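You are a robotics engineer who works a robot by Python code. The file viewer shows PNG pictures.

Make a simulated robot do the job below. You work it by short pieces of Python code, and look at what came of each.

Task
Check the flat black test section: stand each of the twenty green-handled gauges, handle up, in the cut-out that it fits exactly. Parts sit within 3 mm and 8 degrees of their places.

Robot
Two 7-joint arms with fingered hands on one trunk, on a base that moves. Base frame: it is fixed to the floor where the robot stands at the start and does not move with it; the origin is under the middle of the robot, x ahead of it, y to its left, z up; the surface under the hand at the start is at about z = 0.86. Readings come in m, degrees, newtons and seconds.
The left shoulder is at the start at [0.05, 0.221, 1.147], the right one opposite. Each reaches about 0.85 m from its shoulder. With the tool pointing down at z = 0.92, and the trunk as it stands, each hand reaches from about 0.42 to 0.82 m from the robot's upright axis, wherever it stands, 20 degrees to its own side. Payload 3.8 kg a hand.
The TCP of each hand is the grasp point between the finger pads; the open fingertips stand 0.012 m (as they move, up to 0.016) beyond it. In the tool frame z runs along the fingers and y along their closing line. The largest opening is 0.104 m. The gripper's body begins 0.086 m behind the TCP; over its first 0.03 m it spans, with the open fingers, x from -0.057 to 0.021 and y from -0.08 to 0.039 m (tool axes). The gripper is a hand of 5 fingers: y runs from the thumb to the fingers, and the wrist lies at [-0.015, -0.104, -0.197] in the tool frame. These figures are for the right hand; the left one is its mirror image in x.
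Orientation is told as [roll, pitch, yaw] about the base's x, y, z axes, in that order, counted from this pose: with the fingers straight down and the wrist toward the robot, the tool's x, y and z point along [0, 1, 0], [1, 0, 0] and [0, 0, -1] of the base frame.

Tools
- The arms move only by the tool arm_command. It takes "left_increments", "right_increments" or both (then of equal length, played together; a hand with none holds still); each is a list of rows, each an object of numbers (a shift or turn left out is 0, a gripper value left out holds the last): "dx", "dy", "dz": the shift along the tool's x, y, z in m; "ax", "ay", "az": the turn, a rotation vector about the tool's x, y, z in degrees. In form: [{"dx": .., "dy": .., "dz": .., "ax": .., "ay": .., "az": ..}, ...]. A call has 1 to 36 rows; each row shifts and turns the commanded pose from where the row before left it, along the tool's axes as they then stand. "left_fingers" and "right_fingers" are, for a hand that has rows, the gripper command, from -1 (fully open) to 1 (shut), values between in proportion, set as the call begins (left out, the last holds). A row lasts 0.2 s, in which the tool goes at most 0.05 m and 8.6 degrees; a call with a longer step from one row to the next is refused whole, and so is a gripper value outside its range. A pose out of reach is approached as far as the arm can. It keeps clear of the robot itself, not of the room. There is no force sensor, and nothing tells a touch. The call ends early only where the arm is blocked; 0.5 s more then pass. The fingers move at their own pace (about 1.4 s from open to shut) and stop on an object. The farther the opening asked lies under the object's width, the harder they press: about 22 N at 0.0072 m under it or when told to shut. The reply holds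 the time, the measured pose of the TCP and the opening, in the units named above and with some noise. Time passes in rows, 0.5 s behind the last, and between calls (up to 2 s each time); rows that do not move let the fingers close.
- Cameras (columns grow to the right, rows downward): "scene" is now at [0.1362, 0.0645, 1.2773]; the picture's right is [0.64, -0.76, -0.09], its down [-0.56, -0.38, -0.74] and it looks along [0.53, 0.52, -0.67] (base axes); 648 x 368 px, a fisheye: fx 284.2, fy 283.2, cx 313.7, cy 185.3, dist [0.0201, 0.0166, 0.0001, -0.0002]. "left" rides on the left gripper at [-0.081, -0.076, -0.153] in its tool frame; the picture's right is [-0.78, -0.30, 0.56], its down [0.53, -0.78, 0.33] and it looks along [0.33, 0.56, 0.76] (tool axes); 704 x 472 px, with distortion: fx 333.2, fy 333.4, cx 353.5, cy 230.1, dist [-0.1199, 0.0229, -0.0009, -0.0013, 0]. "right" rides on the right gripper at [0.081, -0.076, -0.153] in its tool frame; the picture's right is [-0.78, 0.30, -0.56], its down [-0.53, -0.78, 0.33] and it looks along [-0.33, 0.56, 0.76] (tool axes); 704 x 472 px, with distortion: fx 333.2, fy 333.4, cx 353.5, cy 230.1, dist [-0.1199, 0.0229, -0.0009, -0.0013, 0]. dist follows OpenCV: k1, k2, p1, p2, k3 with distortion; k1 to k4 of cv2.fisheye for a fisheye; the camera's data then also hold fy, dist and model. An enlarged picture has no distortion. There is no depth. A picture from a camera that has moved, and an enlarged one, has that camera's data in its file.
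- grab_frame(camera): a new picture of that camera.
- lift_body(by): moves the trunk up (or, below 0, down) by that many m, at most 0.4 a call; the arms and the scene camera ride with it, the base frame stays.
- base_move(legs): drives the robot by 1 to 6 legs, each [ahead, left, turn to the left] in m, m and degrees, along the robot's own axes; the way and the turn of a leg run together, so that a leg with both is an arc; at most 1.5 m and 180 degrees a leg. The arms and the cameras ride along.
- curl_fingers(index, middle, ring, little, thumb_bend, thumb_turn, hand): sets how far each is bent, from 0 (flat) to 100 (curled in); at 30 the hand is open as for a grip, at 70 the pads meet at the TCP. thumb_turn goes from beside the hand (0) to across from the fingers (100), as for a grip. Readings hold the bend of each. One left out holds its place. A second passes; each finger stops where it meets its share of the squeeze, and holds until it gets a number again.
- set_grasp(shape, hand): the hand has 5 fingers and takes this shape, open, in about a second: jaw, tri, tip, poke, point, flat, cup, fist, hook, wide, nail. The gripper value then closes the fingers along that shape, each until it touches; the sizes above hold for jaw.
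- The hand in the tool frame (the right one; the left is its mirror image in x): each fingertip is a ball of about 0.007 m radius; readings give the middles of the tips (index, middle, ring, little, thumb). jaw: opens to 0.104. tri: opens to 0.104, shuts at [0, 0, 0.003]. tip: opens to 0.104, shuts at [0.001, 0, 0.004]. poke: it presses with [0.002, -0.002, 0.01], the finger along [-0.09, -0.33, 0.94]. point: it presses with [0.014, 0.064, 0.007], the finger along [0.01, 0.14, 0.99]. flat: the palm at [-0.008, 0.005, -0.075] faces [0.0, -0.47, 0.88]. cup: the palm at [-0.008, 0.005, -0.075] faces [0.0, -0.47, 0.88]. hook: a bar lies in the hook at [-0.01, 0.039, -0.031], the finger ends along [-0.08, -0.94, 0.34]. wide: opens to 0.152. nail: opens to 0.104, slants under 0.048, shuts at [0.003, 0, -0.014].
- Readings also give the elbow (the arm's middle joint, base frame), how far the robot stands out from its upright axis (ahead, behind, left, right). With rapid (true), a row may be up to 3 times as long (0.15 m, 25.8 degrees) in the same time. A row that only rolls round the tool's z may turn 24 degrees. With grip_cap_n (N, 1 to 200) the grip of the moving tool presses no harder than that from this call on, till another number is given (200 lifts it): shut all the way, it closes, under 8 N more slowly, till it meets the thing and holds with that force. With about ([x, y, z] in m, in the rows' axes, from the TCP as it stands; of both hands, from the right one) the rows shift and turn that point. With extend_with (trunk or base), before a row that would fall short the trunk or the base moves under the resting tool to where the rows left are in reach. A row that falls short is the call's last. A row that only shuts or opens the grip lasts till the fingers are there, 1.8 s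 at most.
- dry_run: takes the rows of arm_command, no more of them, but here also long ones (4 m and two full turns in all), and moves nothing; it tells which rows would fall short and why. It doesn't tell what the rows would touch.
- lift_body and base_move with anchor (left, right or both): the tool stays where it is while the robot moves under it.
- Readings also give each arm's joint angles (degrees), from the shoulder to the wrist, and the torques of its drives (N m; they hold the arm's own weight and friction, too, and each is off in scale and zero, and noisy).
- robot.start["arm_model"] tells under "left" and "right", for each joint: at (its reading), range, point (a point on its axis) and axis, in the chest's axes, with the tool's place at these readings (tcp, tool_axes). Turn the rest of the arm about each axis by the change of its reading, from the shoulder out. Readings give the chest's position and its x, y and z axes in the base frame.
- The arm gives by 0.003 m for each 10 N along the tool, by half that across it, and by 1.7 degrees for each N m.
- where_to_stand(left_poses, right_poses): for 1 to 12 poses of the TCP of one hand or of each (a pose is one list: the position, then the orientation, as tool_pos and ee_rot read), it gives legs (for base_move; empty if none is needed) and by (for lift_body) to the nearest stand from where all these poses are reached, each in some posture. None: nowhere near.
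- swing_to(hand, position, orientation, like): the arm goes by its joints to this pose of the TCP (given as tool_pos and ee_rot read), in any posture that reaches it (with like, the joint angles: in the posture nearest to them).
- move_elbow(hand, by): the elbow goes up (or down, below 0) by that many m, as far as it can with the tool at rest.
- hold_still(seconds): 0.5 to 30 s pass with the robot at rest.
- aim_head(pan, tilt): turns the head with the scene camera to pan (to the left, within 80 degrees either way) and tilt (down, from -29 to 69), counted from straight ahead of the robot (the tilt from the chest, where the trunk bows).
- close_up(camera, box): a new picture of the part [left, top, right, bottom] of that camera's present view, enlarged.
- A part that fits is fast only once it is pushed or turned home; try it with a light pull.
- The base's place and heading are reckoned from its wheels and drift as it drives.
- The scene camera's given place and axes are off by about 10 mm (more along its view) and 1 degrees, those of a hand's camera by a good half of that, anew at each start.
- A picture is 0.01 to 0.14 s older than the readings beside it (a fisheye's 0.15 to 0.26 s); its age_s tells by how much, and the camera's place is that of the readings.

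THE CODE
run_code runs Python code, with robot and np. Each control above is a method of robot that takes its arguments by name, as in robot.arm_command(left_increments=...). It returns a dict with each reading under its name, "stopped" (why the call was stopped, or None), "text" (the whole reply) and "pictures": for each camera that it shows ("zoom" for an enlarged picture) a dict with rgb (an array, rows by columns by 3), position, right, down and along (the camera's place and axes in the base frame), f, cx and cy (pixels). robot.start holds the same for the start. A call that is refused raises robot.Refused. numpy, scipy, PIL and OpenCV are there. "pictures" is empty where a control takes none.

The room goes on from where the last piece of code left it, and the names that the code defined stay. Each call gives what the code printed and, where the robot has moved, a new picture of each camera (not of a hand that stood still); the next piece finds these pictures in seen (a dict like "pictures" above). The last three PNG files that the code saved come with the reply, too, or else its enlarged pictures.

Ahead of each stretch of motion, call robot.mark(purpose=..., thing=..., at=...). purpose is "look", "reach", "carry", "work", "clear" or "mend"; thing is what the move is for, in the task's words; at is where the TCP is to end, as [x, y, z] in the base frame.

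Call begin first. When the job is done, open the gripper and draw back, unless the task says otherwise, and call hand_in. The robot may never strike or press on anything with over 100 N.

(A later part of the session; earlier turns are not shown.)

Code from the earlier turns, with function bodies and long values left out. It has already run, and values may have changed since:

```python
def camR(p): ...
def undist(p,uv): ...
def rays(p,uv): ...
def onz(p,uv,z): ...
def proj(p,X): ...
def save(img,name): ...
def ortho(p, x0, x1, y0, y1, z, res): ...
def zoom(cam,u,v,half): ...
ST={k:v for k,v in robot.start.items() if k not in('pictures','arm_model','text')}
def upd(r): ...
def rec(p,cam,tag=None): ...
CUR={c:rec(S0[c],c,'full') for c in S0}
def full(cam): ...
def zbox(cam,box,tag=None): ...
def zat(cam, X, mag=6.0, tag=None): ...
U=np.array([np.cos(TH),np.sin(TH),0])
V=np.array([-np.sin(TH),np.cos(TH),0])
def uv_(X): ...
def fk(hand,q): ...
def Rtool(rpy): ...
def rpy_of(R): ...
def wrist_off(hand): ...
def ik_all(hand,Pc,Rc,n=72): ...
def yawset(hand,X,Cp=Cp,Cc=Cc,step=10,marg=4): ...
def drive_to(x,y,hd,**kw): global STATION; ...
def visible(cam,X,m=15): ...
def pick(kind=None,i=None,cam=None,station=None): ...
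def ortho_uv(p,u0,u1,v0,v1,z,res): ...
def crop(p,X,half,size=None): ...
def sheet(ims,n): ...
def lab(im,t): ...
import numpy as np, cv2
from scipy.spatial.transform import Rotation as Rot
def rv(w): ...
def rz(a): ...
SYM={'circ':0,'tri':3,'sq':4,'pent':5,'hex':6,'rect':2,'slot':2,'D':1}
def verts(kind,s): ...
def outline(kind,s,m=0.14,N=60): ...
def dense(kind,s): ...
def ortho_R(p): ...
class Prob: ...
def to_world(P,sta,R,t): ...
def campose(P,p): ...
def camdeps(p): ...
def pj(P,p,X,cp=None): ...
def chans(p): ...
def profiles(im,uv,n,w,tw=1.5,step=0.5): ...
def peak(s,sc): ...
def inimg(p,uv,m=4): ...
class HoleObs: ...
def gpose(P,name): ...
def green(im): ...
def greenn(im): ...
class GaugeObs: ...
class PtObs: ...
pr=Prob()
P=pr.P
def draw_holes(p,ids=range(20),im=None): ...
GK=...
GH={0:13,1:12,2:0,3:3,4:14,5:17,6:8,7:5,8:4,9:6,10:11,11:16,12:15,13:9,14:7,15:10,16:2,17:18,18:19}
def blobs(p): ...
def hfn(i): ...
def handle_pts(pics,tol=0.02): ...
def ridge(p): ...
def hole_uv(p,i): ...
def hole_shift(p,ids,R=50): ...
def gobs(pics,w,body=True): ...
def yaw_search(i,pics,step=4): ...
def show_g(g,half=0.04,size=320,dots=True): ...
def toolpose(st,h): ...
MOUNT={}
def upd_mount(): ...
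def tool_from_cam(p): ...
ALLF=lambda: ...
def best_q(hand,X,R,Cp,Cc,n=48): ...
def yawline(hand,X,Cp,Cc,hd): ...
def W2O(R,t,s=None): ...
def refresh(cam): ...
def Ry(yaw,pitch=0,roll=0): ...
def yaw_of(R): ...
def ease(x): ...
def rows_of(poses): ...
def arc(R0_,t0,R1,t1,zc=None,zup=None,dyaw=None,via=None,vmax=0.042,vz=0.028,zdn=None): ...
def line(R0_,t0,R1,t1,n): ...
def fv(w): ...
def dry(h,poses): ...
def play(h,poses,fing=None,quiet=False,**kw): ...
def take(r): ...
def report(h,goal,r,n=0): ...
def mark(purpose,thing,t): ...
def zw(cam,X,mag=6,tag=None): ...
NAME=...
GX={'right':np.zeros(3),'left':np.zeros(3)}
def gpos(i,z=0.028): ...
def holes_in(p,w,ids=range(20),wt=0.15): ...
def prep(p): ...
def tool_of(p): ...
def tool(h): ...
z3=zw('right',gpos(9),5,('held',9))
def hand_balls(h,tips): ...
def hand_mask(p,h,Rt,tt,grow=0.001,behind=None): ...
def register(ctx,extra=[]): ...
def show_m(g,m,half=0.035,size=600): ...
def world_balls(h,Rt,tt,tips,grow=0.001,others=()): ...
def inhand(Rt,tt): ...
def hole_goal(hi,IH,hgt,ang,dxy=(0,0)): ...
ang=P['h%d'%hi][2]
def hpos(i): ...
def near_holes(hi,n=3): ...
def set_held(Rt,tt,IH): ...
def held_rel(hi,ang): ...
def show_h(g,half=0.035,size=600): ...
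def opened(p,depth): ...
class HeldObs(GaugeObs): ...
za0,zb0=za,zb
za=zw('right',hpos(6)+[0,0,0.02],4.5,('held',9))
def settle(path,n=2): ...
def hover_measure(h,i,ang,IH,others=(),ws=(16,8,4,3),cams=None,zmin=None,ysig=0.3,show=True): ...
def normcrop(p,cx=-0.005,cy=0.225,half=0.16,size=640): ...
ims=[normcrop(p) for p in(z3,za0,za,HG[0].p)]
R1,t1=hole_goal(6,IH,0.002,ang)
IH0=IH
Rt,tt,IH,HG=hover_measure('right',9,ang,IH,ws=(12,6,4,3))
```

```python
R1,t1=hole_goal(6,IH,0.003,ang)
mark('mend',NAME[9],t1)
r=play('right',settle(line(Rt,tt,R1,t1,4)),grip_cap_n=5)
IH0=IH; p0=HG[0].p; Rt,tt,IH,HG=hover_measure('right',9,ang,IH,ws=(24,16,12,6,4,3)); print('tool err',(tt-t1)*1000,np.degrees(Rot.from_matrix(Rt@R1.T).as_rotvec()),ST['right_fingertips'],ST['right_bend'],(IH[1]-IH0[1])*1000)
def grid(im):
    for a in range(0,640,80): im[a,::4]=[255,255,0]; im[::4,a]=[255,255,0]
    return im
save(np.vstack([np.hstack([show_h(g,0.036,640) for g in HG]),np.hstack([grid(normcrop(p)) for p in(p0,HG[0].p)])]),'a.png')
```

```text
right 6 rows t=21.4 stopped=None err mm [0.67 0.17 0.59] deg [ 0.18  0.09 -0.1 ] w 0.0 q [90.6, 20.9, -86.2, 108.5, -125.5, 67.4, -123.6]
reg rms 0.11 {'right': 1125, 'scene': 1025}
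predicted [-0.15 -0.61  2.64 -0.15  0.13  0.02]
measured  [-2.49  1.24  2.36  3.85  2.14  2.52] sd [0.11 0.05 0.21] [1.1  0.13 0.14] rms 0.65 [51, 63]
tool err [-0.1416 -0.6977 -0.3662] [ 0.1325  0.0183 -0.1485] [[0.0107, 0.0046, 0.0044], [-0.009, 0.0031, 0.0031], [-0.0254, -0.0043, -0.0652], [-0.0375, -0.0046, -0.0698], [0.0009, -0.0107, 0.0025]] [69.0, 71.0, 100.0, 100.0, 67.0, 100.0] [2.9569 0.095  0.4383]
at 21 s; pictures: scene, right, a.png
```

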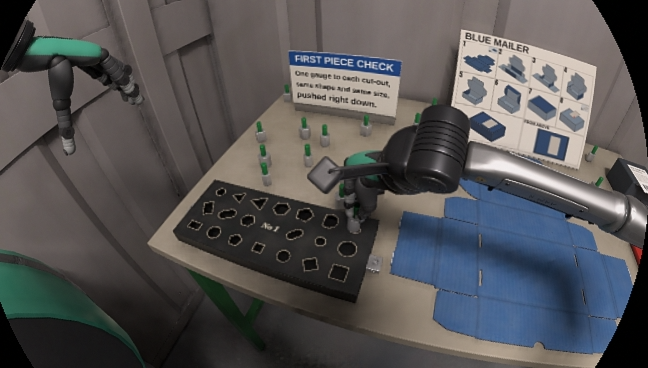

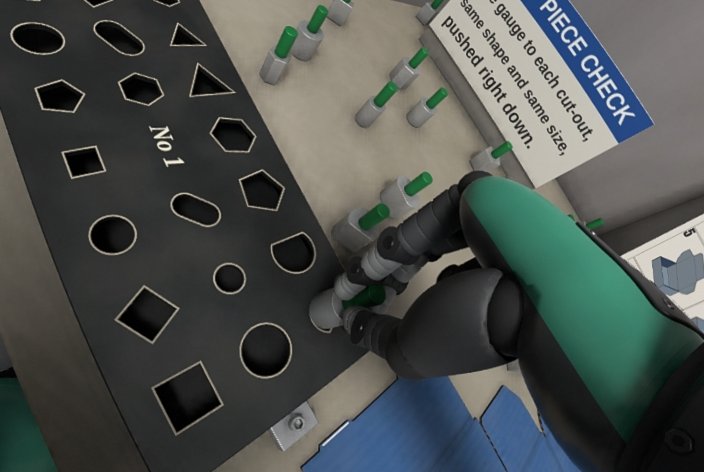

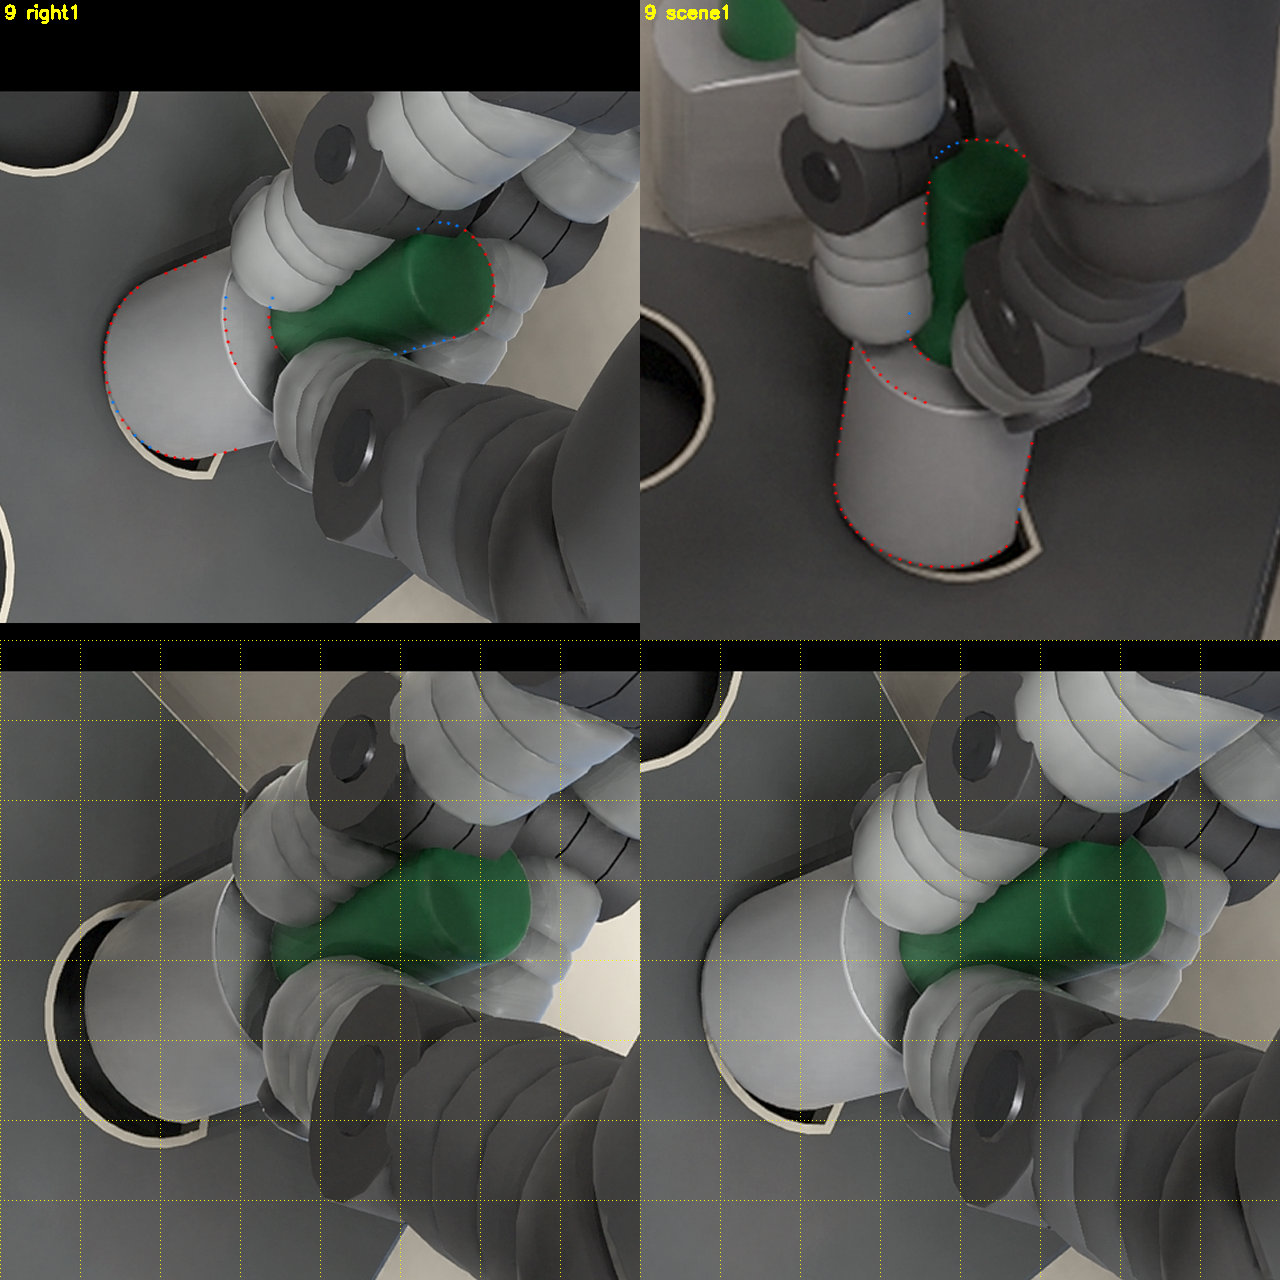

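```python
def correct(h,i,ang,hgt=0.0025,n=3,ws=(16,12,6,4,3),**kw):
    global Rt,tt,IH,HG
    R1,t1=hole_goal(GH[i],IH,hgt,ang); r=play(h,settle(line(Rt,tt,R1,t1,n)),quiet=True,**kw)
    IH0=IH; Rt,tt,IH,HG=hover_measure(h,i,ang,IH,ws=ws)
    print('tool err',((tt-t1)*1000).round(2),np.degrees(Rot.from_matrix(Rt@R1.T).as_rotvec()).round(2),'in-hand change',((IH[1]-IH0[1])*1000).round(2),np.degrees(Rot.from_matrix(IH[0]@IH0[0].T).as_rotvec()).round(2))
    print(ST[h+'_fingertips'],ST[h+'_bend'],ST['t'])
p0=HG[0].p; correct('right',9,ang)
save(np.vstack([np.hstack([show_h(g,0.036,640) for g in HG]),np.hstack([grid(normcrop(p)) for p in(p0,HG[0].p)])]),'a.png')
```

```text
reg rms 0.11 {'right': 1077, 'scene': 1030}
predicted [-0.02 -0.65  2.11  0.13 -0.38 -0.06]
measured  [ 0.37 -0.49  1.23  0.14 -0.24  0.28] sd [0.11 0.04 0.21] [0.82 0.14 0.16] rms 0.68 [50, 44]
tool err [-0.06 -0.37 -0.38] [-0.38 -0.06  0.13] in-hand change [-0.18  0.36  0.89] [ 0.11  0.35 -0.01]
[[0.0101, 0.0034, 0.0041], [-0.009, 0.0031, 0.0031], [-0.0254, -0.0043, -0.0652], [-0.0373, -0.006, -0.0694], [0.0009, -0.0107, 0.0025]] [69.0, 71.0, 100.0, 100.0, 67.0, 100.0] 22.7
at 23 s; pictures: scene, right, a.png
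```

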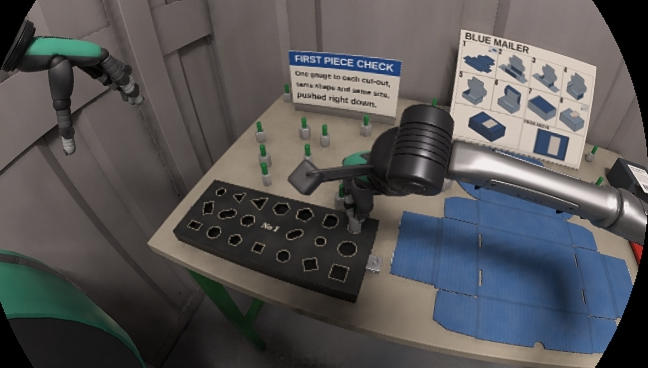

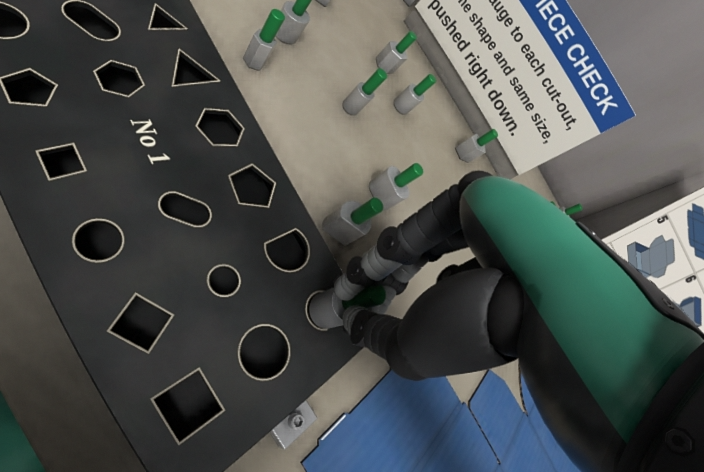

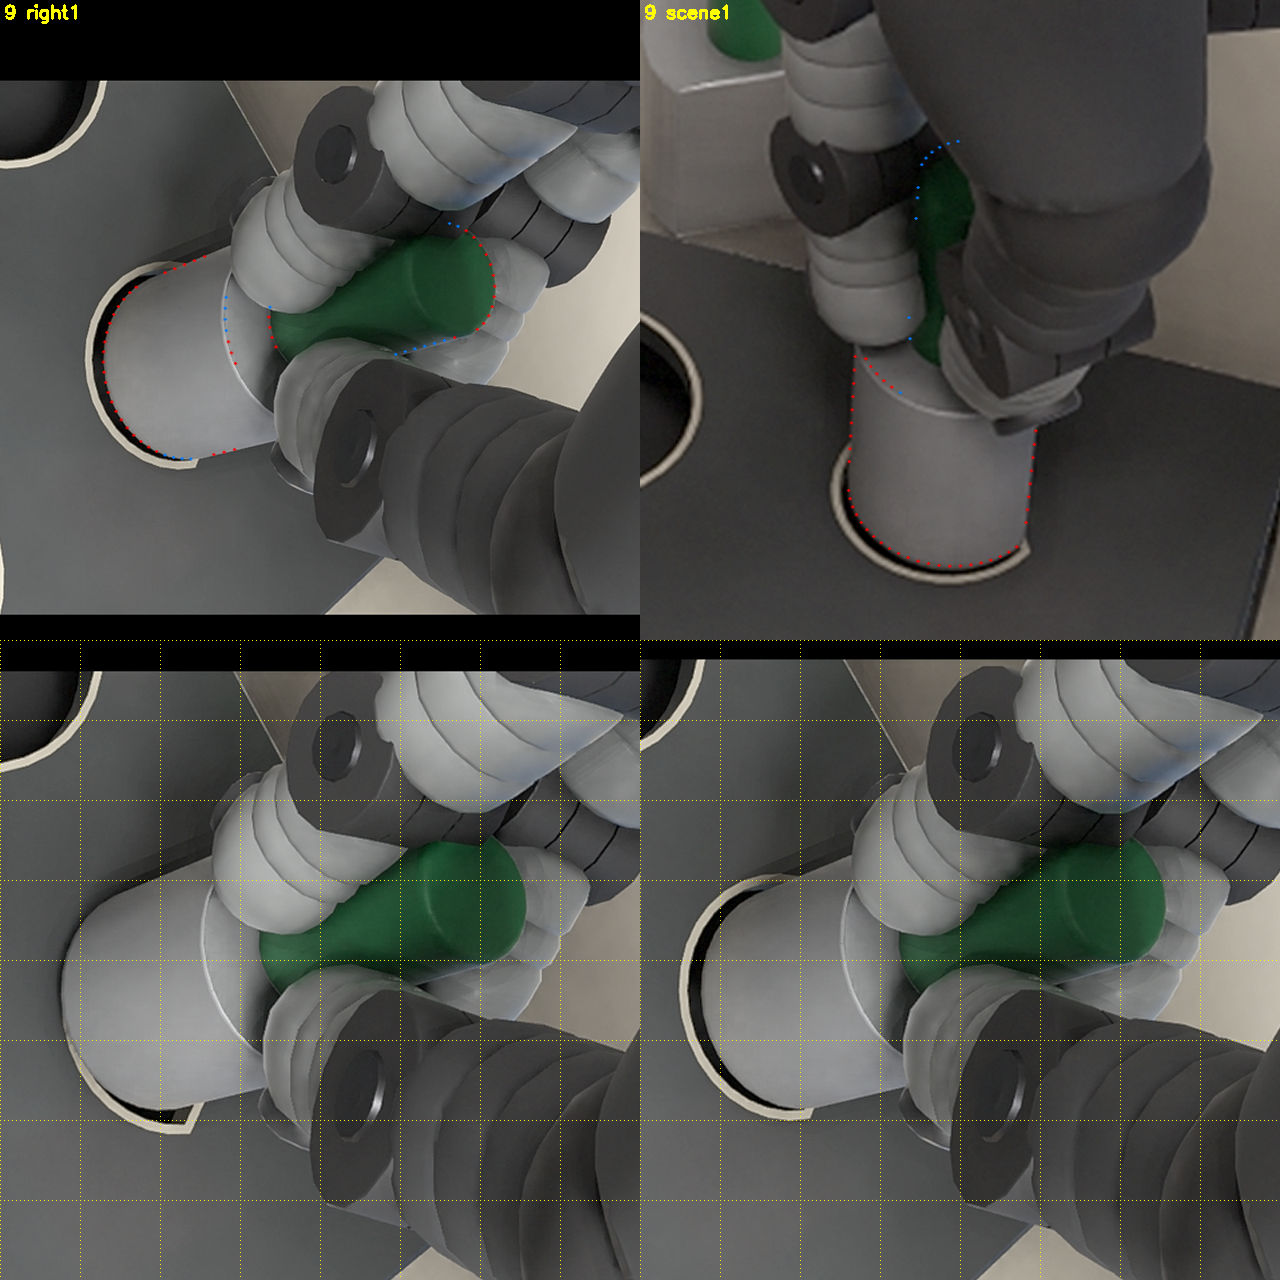

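```python
def shift_path(R,t,ds): return [(R,t)]+[(R,t+np.array(d)/1000) for d in ds]
ds=[(-0.3,0.57,0),(-0.3,0.57,0),(-0.2,0.57,-1.2),(-0.1,0.57,-2.6),(-0.15,0.57,-4.5)]
mark('work',NAME[9],tt-[0,0,0.0265])
path=shift_path(Rt,tt,ds); r=play('right',settle(path),quiet=True); t1=path[-1][1]
IH0=IH; p0=HG[0].p
Rt,tt,IH,HG=hover_measure('right',9,ang,IH,ws=(24,16,12,6,4,3),zmin=P['zs'][0]+0.001)
print('tool err',((tt-t1)*1000).round(2),'in-hand change',((IH[1]-IH0[1])*1000).round(2),np.degrees(Rot.from_matrix(IH[0]@IH0[0].T).as_rotvec()).round(2))
save(np.vstack([np.hstack([show_h(g,0.036,640) for g in HG]),np.hstack([grid(normcrop(p)) for p in(p0,HG[0].p)])]),'a.png')
```

```text
reg rms 0.11 {'right': 1046, 'scene': 1024}
predicted [-0.24  0.43 -3.48  0.15 -0.25  0.32]
measured  [-0.65  0.39 -3.29  1.67 -0.35  0.57] sd [0.3  0.08 0.64] [1.09 0.18 0.97] rms 0.90 [29, 23]
tool err [-0.43  0.35 -0.2 ] in-hand change [ 0.29 -0.3  -0.2 ] [ 0.23  0.16 -1.52]
at 24 s; pictures: scene, right, a.png
```

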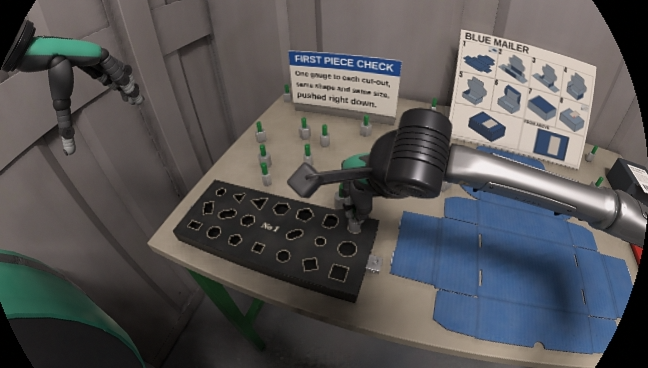

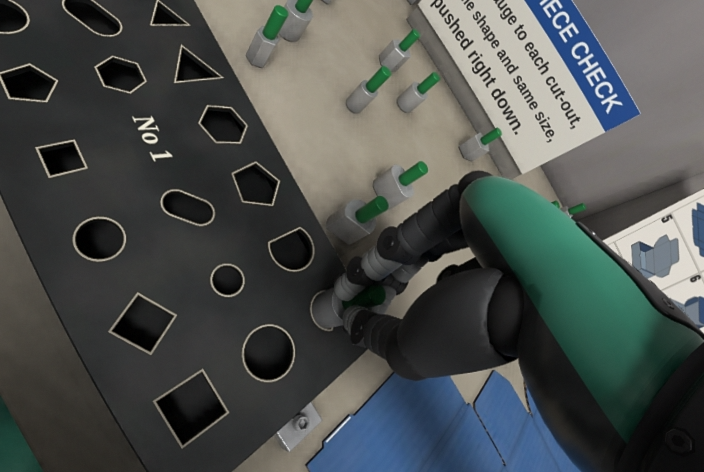

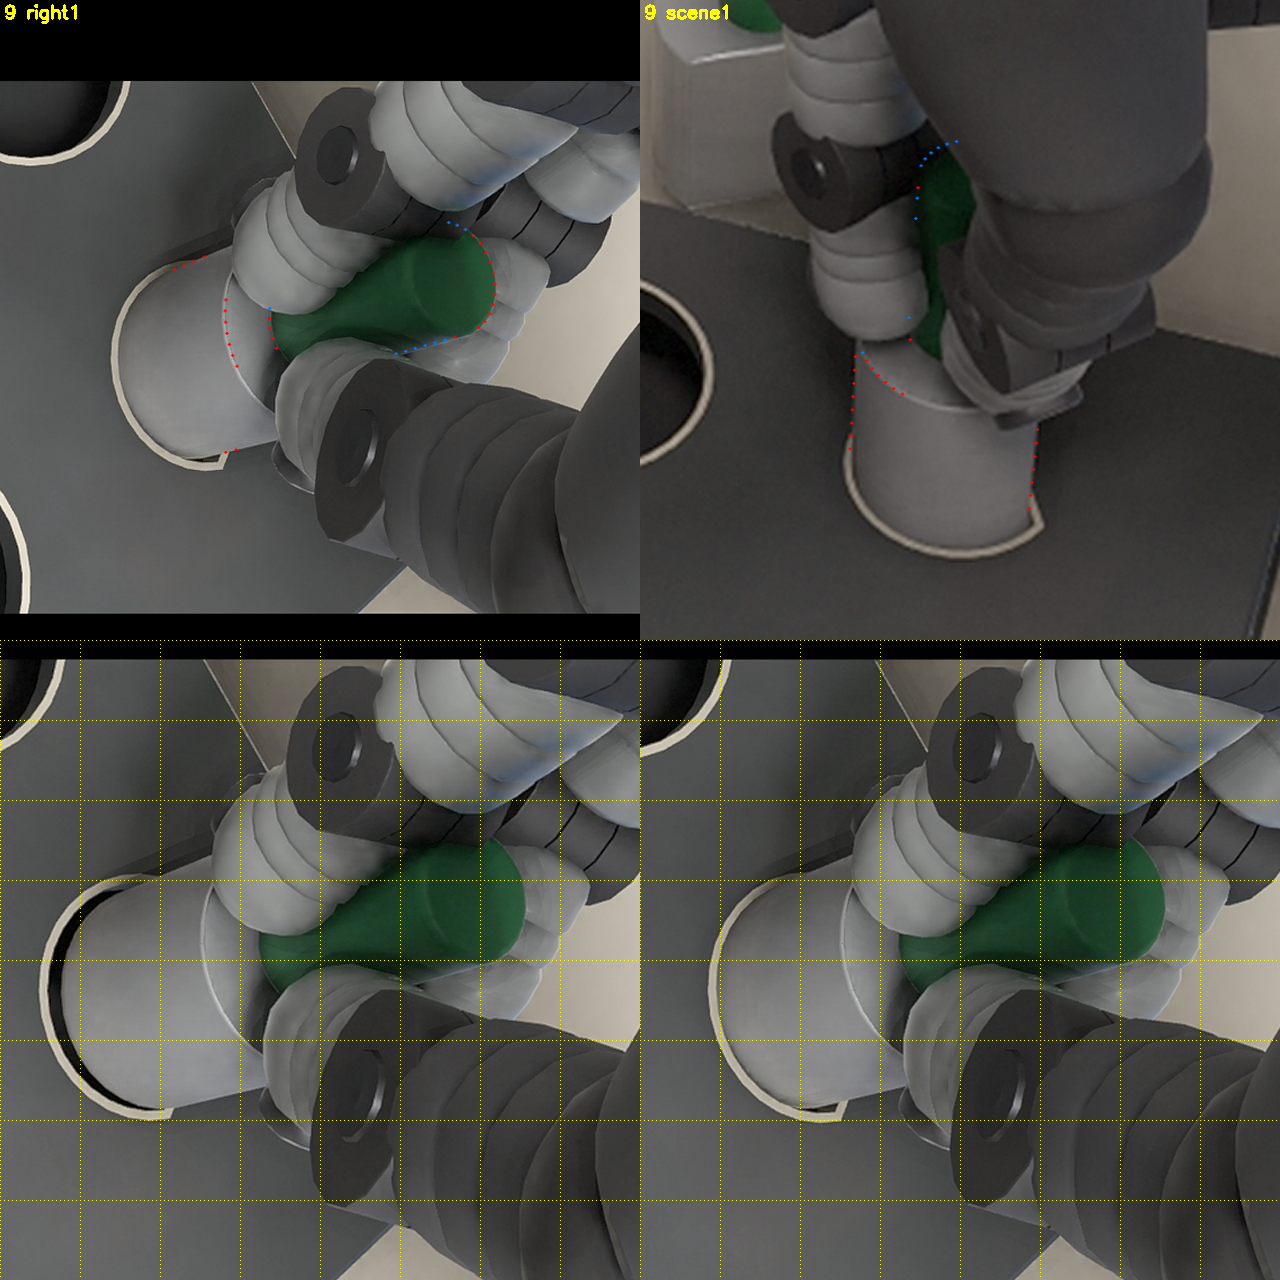

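```python
t1=tt+np.array([0.0004,-0.0003,-0.0228]); path=line(Rt,tt,Rt,t1,4); r=play('right',settle(path,1),quiet=True)
pa=zw('right',hpos(6)+[0,0,0.01],4.5,('x',9))
mark('clear',NAME[9],t1)
r=upd(robot.arm_command(right_increments=[{'dx':0}],right_fingers=fv(0.026))); take(r); print(r['t'],r['right_width'],r['right_fingertips'])
def ctx_hand(h,hi,nmax=4):
    if CUR[h]['st']['t']!=ST['t']: refresh(h)
    p=prep(CUR[h]); Rc,tc=campose(P,p); Rt,tt=tool(h); cand=[]; s=1 if h=='right' else -1
    for k in range(20):
        uv=pj(P,p,hpos(k)[None])[0]; d=Rt.T@(hpos(k)-tt)
        if (hpos(k)-tc)@Rc[:,2]>0.05 and 40<uv[0]<664 and 35<uv[1]<437 and (d[0]*s>-0.01 or d[1]<-0.06) and k!=hi: cand.append(k)
    ks=[]; cand.sort(key=lambda k:np.linalg.norm(hpos(k)-hpos(hi)))
    for k in cand:
        if all(np.linalg.norm(hpos(k)-hpos(j))>0.06 for j in ks) and len(ks)<nmax: ks.append(k)
    return [p for p in (zw(h,hpos(k),2.5,('h',k)) for k in ks) if p is not None]
ctx=ctx_hand('right',6)+[zw('scene',hpos(11),6,('h',11)),zw('left',hpos(5),6,('h',5)),zw('left',hpos(8),6,('h',8))]
N=register(ctx); Rt,tt=tool('right'); print('tool err',(tt-t1)*1000)
zs_=[zw(c,hpos(6)+[0,0,0.015],4.5 if c=='right' else 6,('in',9)) for c in('right','scene','left')]
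pr.add('held',[P['h6'][0],P['h6'][1],P['zs'][0]-P['zt'][0]-0.025,ang,0,0],[.0004,.0004,.003,.03,.02,.02])
Bw=world_balls('right',Rt,tt,ST['right_fingertips'])
for w in(12,6,3):
    HG=[HeldObs(pr,p,9,'D','held',w,Bw,P['zs'][0]+0.001) for p in zs_]; pr.solve(HG,['held'],it=3)
print(held_rel(6,ang),pr.sd['held'][:3]*1000,[g.n for g in HG])
save(np.vstack([np.hstack([show_h(g,0.04,640) for g in HG]),np.hstack([grid(normcrop(p)) for p in(p0,pa,zs_[0])])]),'a.png')
```

```text
27.1 0.0284 [[0.0088, 0.0203, 0.0033], [-0.0094, 0.0211, 0.0033], [-0.0244, -0.0079, -0.0542], [-0.0355, -0.0084, -0.0619], [-0.0003, -0.0215, 0.0028]]
tool err [ 0.2007 -0.3739  0.0006]
[ -0.274   -0.3432 -24.1345  -0.2686   0.2304   0.3059] [0.1294 0.0842 0.0863] [74, 44, 76]
at 27 s; pictures: scene, right, a.png
```

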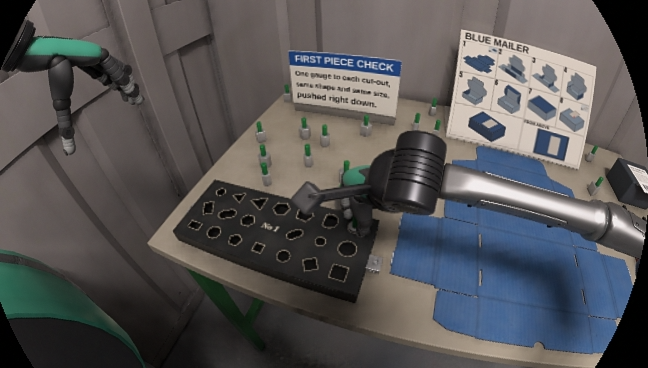

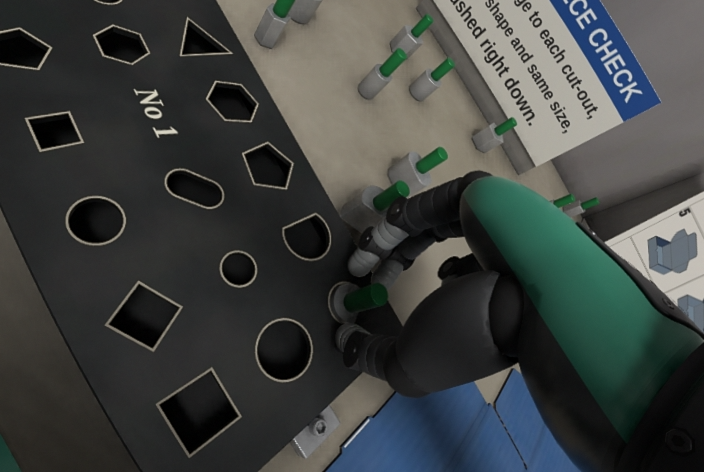

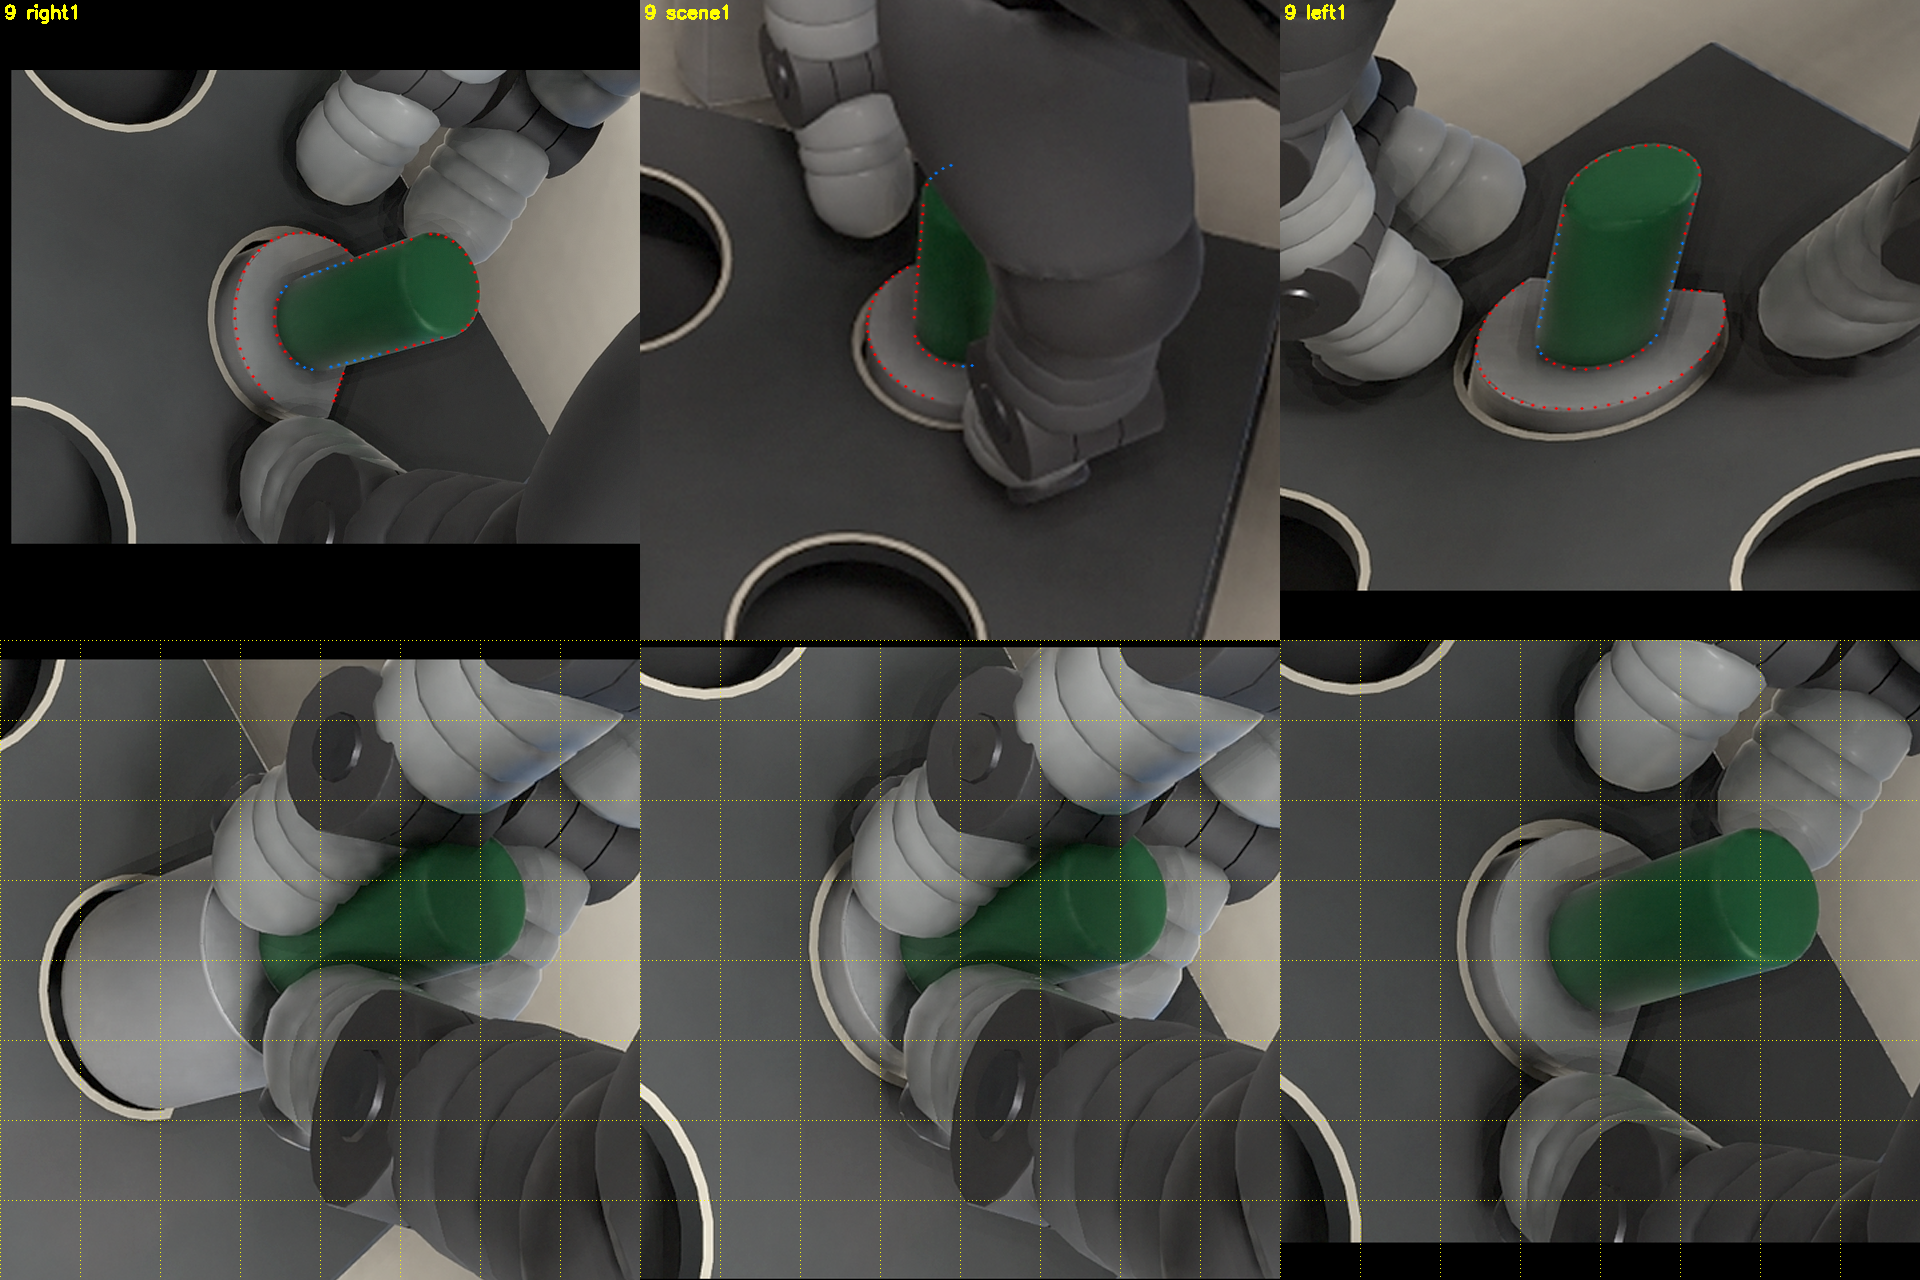

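```python
PLACED={9:P['held'].copy()}; G_TABLE={i:P['g%d'%i].copy() for i in GK}
# wall thickness: lower edge of the far inner wall in the big square hole
p=pick('h',19,'scene',1)[0]; h19=P['h19']; e=rz(h19[2])
for dz in np.arange(0,0.0065,0.0005):
    X=np.array([[P['hs19'][0]-0.0005,y,0] for y in np.linspace(-0.006,0.006,15)])@e.T+[h19[0],h19[1],P['zs'][0]-dz]; uv=pj(P,p,X).astype(np.float32)
    print(round(dz*1000,1),cv2.remap(p['rgb'].astype(np.float32).mean(2),uv[:,:1].copy(),uv[:,1:].copy(),cv2.INTER_LINEAR).mean().round(1),end=' | ')
print()
Cc=np.array(ST['chest axes']).T; Cp=np.array(ST['chest position'])
def camview(h,R,t):
    Rm,tm=MOUNT[h]; Rc=R@Rm; p=dict(CUR[h]); p.update(position=t+R@tm,right=Rc[:,0],down=Rc[:,1],along=Rc[:,2]); return p
res=[]
for u in(0.2,0.27,0.34):
  for v in(0.1,0.17):
    for z in(1.05,1.12):
      for yaw in(50,65,80):
        for pitch in(0,-15,-30):
            R=rz(np.radians(16.6+yaw))@Rtool([0,pitch,0]); t=u*U+v*V+[0,0,z]; q,m=best_q('right',t,R,Cp,Cc)
            if m<8 or q[6]>0: continue
            p=camview('right',R,t); uv=proj(p,[hpos(k) for k in(0,13,6,19)]); mg=min(uv[:,0].min(),uv[:,1].min(),380-uv[:,0].max(),472-uv[:,1].max())
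            res.append((round(mg),u,v,z,yaw,pitch,round(m),uv_(p['position'])[0].round(2),q.round()))
for r_ in sorted(res,key=lambda r:-r[0])[:14]: print(r_)
```

```text
0.0 57.0 | 0.5 9.4 | 1.0 9.6 | 1.5 12.2 | 2.0 11.7 | 2.5 11.8 | 3.0 11.9 | 3.5 11.2 | 4.0 6.4 | 4.5 2.0 | 5.0 1.9 | 5.5 2.1 | 6.0 2.2 |
at 27 s; pictures: none, as the robot has not moved
```

```python
res=[]
for u in(0.27,0.34,0.41):
  for v in(0.1,0.17,0.22):
    for z in(1.02,1.08):
      for yaw in(50,65,80,95):
        for pitch in(0,-15,-30):
            R=rz(np.radians(16.6+yaw))@Rtool([0,pitch,0]); t=u*U+v*V+[0,0,z]; q,m=best_q('right',t,R,Cp,Cc)
            if m<4: continue
            p=camview('right',R,t); uv=proj(p,[hpos(k) for k in(0,13,6,19)]); mg=min(uv[:,0].min(),uv[:,1].min(),380-uv[:,0].max(),472-uv[:,1].max())
            res.append((round(mg),u,v,z,yaw,pitch,round(m),uv_(p['position'])[0].round(2),q.round()))
print(len(res),ST['right_joint angles'])
for r_ in sorted([r for r in res if r[-1][6]<0],key=lambda r:-r[0])[:14]: print(r_)
for r_ in sorted([r for r in res if r[-1][6]>0],key=lambda r:-r[0])[:5]: print(r_)
```

```text
207 [89.9, 18.1, -89.9, 107.5, -131.3, 70.3, -118.2]
(32, 0.27, 0.22, 1.08, 50, -15, 4, array([0.14, 0.19, 1.21]), array([ 128.,   81.,  -99.,  140.,  -82.,   48., -166.]))
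(-35, 0.27, 0.22, 1.08, 50, 0, 11, array([0.16, 0.21, 1.23]), array([  76.,   58.,  -40.,  131.,  -91.,   86., -161.]))
(-77, 0.27, 0.22, 1.02, 50, 0, 9, array([0.16, 0.21, 1.17]), array([ 130.,   70., -108.,  135.,  -85.,   55., -163.]))
(134, 0.34, 0.22, 1.08, 80, -30, 33, array([0.23, 0.09, 1.17]), array([ 118.,   71., -105.,  111.,  -27.,   47.,  117.]))
(125, 0.34, 0.17, 1.08, 80, -30, 36, array([0.23, 0.04, 1.17]), array([108.,  76., -93., 108., -29.,  55., 115.]))
(122, 0.27, 0.22, 1.08, 65, -30, 7, array([0.14, 0.13, 1.17]), array([ 32.,  87., -13., 137., -58.,  37., 152.]))
(114, 0.34, 0.1, 1.08, 80, -30, 43, array([ 0.23, -0.03,  1.17]), array([ 97.,  81., -80., 101., -28.,  66., 111.]))
(109, 0.27, 0.17, 1.08, 65, -30, 11, array([0.14, 0.08, 1.17]), array([ 11.,  61.,  18., 133., -70.,  63., 154.]))
at 27 s; pictures: none, as the robot has not moved
```

```python
res=[]
for u in(0.27,0.34):
  for v in(0.14,0.2):
    for z in(1.05,1.1):
      for yaw in(10,25,40):
        for pitch in(0,-15):
          for roll in(15,30,45):
            R=rz(np.radians(16.6+yaw))@Rtool([roll,pitch,0]); t=u*U+v*V+[0,0,z]; q,m=best_q('right',t,R,Cp,Cc)
            if m<6 or q[6]>0: continue
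            p=camview('right',R,t); uv=proj(p,[hpos(k) for k in(0,13,6,19)]); mg=min(uv[:,0].min(),uv[:,1].min(),380-uv[:,0].max(),472-uv[:,1].max())
            res.append((round(mg),u,v,z,yaw,pitch,roll,round(m),uv_(p['position'])[0].round(2),q.round()))
for r_ in sorted(res,key=lambda r:-r[0])[:12]: print(r_)
def plan_yaw(h,i,hd,Cp,Cc,Cp2=None,Cc2=None,hd2=None,top=4):
    Cp2=Cp if Cp2 is None else Cp2; Cc2=Cc if Cc2 is None else Cc2; hd2=hd if hd2 is None else hd2
    k=GK[i]; hi=GH[i]; out=[]; ys=range(-130,131,10); Xg=W2O(np.eye(3),gpos(i,0.045))[1]; Xh=W2O(np.eye(3),hpos(hi)+[0,0,0.035])[1]
    sg=1 if h=='left' else -1
    def mq(X,y,Cp,Cc):
        q,m=best_q(h,X,Ry(y),Cp,Cc); return (m,q)
    A={y:mq(Xg,hd+y,Cp,Cc) for y in ys}
    d0=np.degrees(P['h%d'%hi][2]-P['g%d'%i][3])
    ds=[d for d in (np.arange(-100,101,10) if k=='circ' else d0+360/SYM[k]*np.arange(-12,13)) if abs(d)<=130]
    for y in ys:
        if A[y][0]<3: continue
        for d in ds:
            m,q=mq(Xh,hd+y+d,Cp2,Cc2)
            if m<3 or abs(q[6]-A[y][1][6])>190: continue
            out.append((min(A[y][0],m,22)-abs(d)/12,y,round(d,1),round(A[y][0]),round(m),A[y][1].round(),q.round()))
    out.sort(key=lambda r:-r[0]); return out[:top]
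for i in(1,7,2,3,6,13,14,0,4,5):
    for o in plan_yaw('left',i,16.6,Cp,Cc,top=2): print(i,GK[i],o[1:])
```

```text
(123, 0.34, 0.2, 1.1, 25, 0, 45, 27, array([0.29, 0.12, 1.27]), array([  49.,   44.,  -11.,  112.,  -86.,   86., -145.]))
(121, 0.27, 0.14, 1.1, 25, 0, 45, 22, array([0.22, 0.06, 1.27]), array([  27.,   59.,   11.,  122.,  -71.,   83., -149.]))
(115, 0.27, 0.2, 1.05, 25, -15, 45, 10, array([0.19, 0.11, 1.19]), array([   7.,   59.,   12.,  134.,  -78.,   57., -161.]))
(113, 0.34, 0.14, 1.1, 25, 0, 45, 20, array([0.29, 0.06, 1.27]), array([  45.,   45.,   -1.,  108.,  -84.,   92., -152.]))
(109, 0.27, 0.2, 1.05, 25, 0, 45, 15, array([0.22, 0.12, 1.22]), array([  34.,   80.,  -17.,  129.,  -65.,   53., -153.]))
(109, 0.34, 0.2, 1.1, 40, 0, 30, 12, array([0.29, 0.15, 1.27]), array([  60.,   40.,  -18.,  106.,  -88.,   97., -160.]))
(107, 0.27, 0.2, 1.1, 25, -15, 45, 11, array([0.19, 0.11, 1.24]), array([  10.,   75.,   14.,  133.,  -65.,   49., -159.]))
(105, 0.34, 0.2, 1.05, 25, 0, 45, 22, array([0.29, 0.12, 1.22]), array([  40.,   44.,   -9.,  114.,  -89.,   82., -150.]))
(103, 0.27, 0.2, 1.1, 40, -15, 15, 9, array([0.16, 0.16, 1.24]), array([  54.,   79.,  -22.,  135.,  -77.,   58., -163.]))
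(98, 0.27, 0.2, 1.1, 10, 0, 45, 7, array([0.2 , 0.14, 1.27]), array([  19.,   81.,    8.,  137.,  -77.,   54., -126.]))
(98, 0.27, 0.2, 1.1, 25, 0, 45, 17, array([0.22, 0.12, 1.27]), array([ 102.,   85.,  -79.,  127.,  -54.,   52., -153.]))
(98, 0.34, 0.2, 1.1, 40, 0, 45, 14, array([0.31, 0.11, 1.27]), array([  55.,   36.,  -12.,  100.,  -82.,   97., -158.]))
1 circ (-70, np.int64(-10), 22, 20, array([ 111.,   -1.,  123.,   60.,  -88.,  -91., -126.]), array([-46., 122.,  45., 122., 123., -37., -40.]))
1 circ (-80, np.int64(0), 19, 20, array([ 109.,    2.,  122.,   52.,  -91.,  -96., -130.]), array([-46., 122.,  45., 122., 123., -37., -40.]))
7 D (10, np.float64(-121.3), 12, 12, array([-53., 135.,  50., 119.,  58., -61.,  94.]), array([-49., 134.,  42.,  98., 152., -61., -93.]))
7 D (0, np.float64(-121.3), 14, 10, array([-50., 133.,  46., 119.,  58., -52.,  84.]), array([ -52.,  137.,   45.,   94.,  152.,  -68., -100.]))
2 hex (-70, np.float64(-4.7), 25, 33, array([ 45.,  51., -17.,  84.,  88., -90., -58.]), array([ 29.,  77., -16.,  93., 113., -82., -69.]))
2 hex (-60, np.float64(-4.7), 29, 43, array([ 39.,  52., -13.,  89.,  84., -86., -48.]), array([ 15.,  83.,  -7.,  98., 115., -72., -61.]))
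3 hex (-20, np.float64(-15.8), 26, 19, array([ 70.,   6.,  24.,  46.,   5., -78., -41.]), array([ 16.,  51.,   2., 125.,  66., -82.,  -5.]))
3 hex (-10, np.float64(-75.8), 33, 23, array([ 65.,  12.,   5.,  53.,  16., -76., -22.]), array([-39., 115.,  33., 104., 141., -55., -76.]))
6 slot (-70, np.float64(37.8), 19, 17, array([ 52.,  21., -15.,  79.,  61., -96., -50.]), array([-11.,  54.,  32., 127.,  76., -80., -15.]))
6 slot (-80, np.float64(37.8), 16, 21, array([ 56.,  21., -17.,  73.,  64., -99., -59.]), array([ -9.,  56.,  30., 123.,  83., -81., -26.]))
13 hex (-40, np.float64(-20.5), 16, 23, array([ 71.,  -7., -17.,  44.,  26., -72., -23.]), array([  4.,  56.,  16., 121.,  88., -86., -37.]))
13 hex (-50, np.float64(-20.5), 15, 27, array([ 75.,  -7., -16.,  35.,  33., -71., -36.]), array([  7.,  64.,  11., 117.,  97., -84., -47.]))
14 rect (-80, np.float64(68.3), 13, 15, array([ 73., -10., -16.,  38.,  43., -85., -60.]), array([-19.,  53.,  40., 129.,  66., -78.,   1.]))
14 rect (-70, np.float64(68.3), 15, 12, array([ 68.,  -8., -18.,  49.,  39., -83., -47.]), array([ 149.,  -10.,  135.,  132.,  -71.,  -51., -124.]))
0 rect (-30, np.float64(-43.9), 23, 29, array([105.,   7., 120.,  43., -80., -69., -87.]), array([-37.,  71.,  50., 112., 113., -83., -67.]))
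0 rect (-20, np.float64(-43.9), 32, 28, array([ 63.,  24.,  11.,  52.,  29., -82., -42.]), array([-30.,  64.,  47., 116., 105., -83., -56.]))
4 circ (-40, np.int64(-30), 27, 24, array([ 69.,   5.,  18.,  47.,  16., -86., -54.]), array([-20.,  63.,  37., 120., 102., -86., -54.]))
4 circ (-40, np.int64(-40), 27, 27, array([ 69.,   5.,  18.,  47.,  16., -86., -54.]), array([-23.,  70.,  36., 117., 110., -84., -64.]))
5 circ (-70, np.int64(-30), 21, 21, array([ 61.,  30., -19.,  62.,  70., -94., -62.]), array([ 28.,  63., -16., 123., 103., -89., -57.]))
5 circ (-60, np.int64(-40), 25, 21, array([ 56.,  31., -16.,  69.,  66., -90., -51.]), array([ 28.,  63., -16., 123., 103., -89., -57.]))
at 27 s; pictures: none, as the robot has not moved
```

```python
def play2(pl,pr_,fl=None,fr=None,**kw):
    n=max(len(pl),len(pr_)); pl=pl+[pl[-1]]*(n-len(pl)); pr_=pr_+[pr_[-1]]*(n-len(pr_))
    a=dict(left_increments=rows_of(pl),right_increments=rows_of(pr_))
    d=robot.dry_run(**a)
    if not d['text'].startswith('every'): print(d['text']); return None
    if fl is not None: a['left_fingers']=fl
    if fr is not None: a['right_fingers']=fr
    r=upd(robot.arm_command(**a,**kw)); take(r); report('left',pl[-1],r,n-1); report('right',pr_[-1],r,n-1); return r
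ZT=lambda: P['zt'][0]
def reach_path(h,i,yaw,R_,t_,dz=0.045,**kw):
    R1=Ry(yaw); tg=gpos(i,dz)-R1@GX[h]
    dy=(yaw-yaw_of(R_)+180)%360-180
    return arc(R_,t_,R1,tg,zc=max(t_[2],ZT()+0.095),zup=max(t_[2],ZT()+0.078),zdn=ZT()+0.082,dyaw=dy,**kw)
Rr,tr=tool('right'); Rl,tl=tool('left')
PARK_R=(rz(np.radians(16.6+25))@Rtool([45,0,0]),0.30*U+0.16*V+[0,0,1.08])
pR=arc(Rr,tr,*PARK_R,zup=ZT()+0.08); pL=settle(reach_path('left',1,16.6-50,Rl,tl),1)
print(np.array([np.r_[uv_(t)[0],rpy_of(R)] for R,t in pR])); print(np.array([np.r_[uv_(t)[0],rpy_of(R)] for R,t in pL]))
mark('reach',NAME[1],pL[-1][1])
upd(robot.set_grasp(shape='tri',hand='left'))
r=play2(pL,pR,fl=fv(0.03))
```

```text
[[ 0.3291  0.4475  0.9058 -0.5369 -0.9049 50.033 ]
 [ 0.3291  0.4475  0.91   -0.5369 -0.9049 50.033 ]
 [ 0.3291  0.4475  0.9223 -0.5369 -0.9049 50.033 ]
 [ 0.3291  0.4475  0.9414 -0.5285 -0.9054 50.0314]
 [ 0.3284  0.4406  0.9656  0.5504 -0.9626 49.8332]
 [ 0.3266  0.4229  0.9924  3.3559 -1.0939 49.313 ]
 [ 0.3239  0.3957  1.0192  7.6667 -1.2455 48.5032]
 [ 0.3204  0.3612  1.0435 13.1406 -1.3496 47.4629]
 [ 0.3164  0.3221  1.0629 19.341  -1.347  46.2789]
 [ 0.3123  0.2815  1.0755 25.7713 -1.2093 45.0586]
 [ 0.3084  0.2427  1.08   31.9167 -0.9506 43.913 ]
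 [ 0.3049  0.2088  1.08   37.287  -0.6249 42.9385]
 [ 0.3023  0.1824  1.08   41.4564 -0.3096 42.2048]
 [ 0.3006  0.1657  1.08   44.0964 -0.0825 41.7524]
 [ 0.3     0.16    1.08   45.      0.     41.6   ]]
[[  0.1906   0.7478   1.141   -0.0005  -0.0263  16.6914]
 [  0.1966   0.7467   1.1402  -0.      -0.026   15.5792]
 [  0.2142   0.7434   1.1337   0.0012  -0.0248  12.3413]
 [  0.2416   0.7383   1.1213   0.0028  -0.0226   7.2653]
 [  0.2766   0.7319   1.1036   0.0043  -0.0195   0.802 ]
 [  0.316    0.7246   1.0816   0.0052  -0.0156  -6.4745]
 [  0.3564   0.7171   1.0564   0.0052  -0.0113 -13.9179]
 [  0.394    0.7102   1.0293   0.0042  -0.0071 -20.8672]
 [  0.4256   0.7043   1.0019   0.0026  -0.0037 -26.7052]
 [  0.4484   0.7001   0.9757   0.0011  -0.0014 -30.9133]
 [  0.4603   0.6979   0.9519   0.0001  -0.0002 -33.1178]
 [  0.4619   0.6976   0.932    0.       0.     -33.4   ]
 [  0.4619   0.6976   0.9169   0.       0.     -33.4   ]
 [  0.4619   0.6976   0.9075   0.       0.     -33.4   ]
 [  0.4619   0.6976   0.9043   0.       0.     -33.4   ]
 [  0.4619   0.6976   0.9043   0.       0.     -33.4   ]]
left 15 rows t=31.2 stopped=None err mm [-2.31 -0.26 -0.96] deg [-0.13 -0.02  0.21] w 0.0301 q [-56.9, 119.5, 45.5, 75.0, 141.7, -48.5, -60.5]
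right 15 rows t=31.2 stopped=None err mm [ 1.27  2.02 -0.61] deg [ 0.03 -0.02  0.33] w 0.028 q [71.9, 83.6, -51.1, 118.2, -52.9, 57.0, -162.0]
at 31 s; pictures: scene, right, left
```

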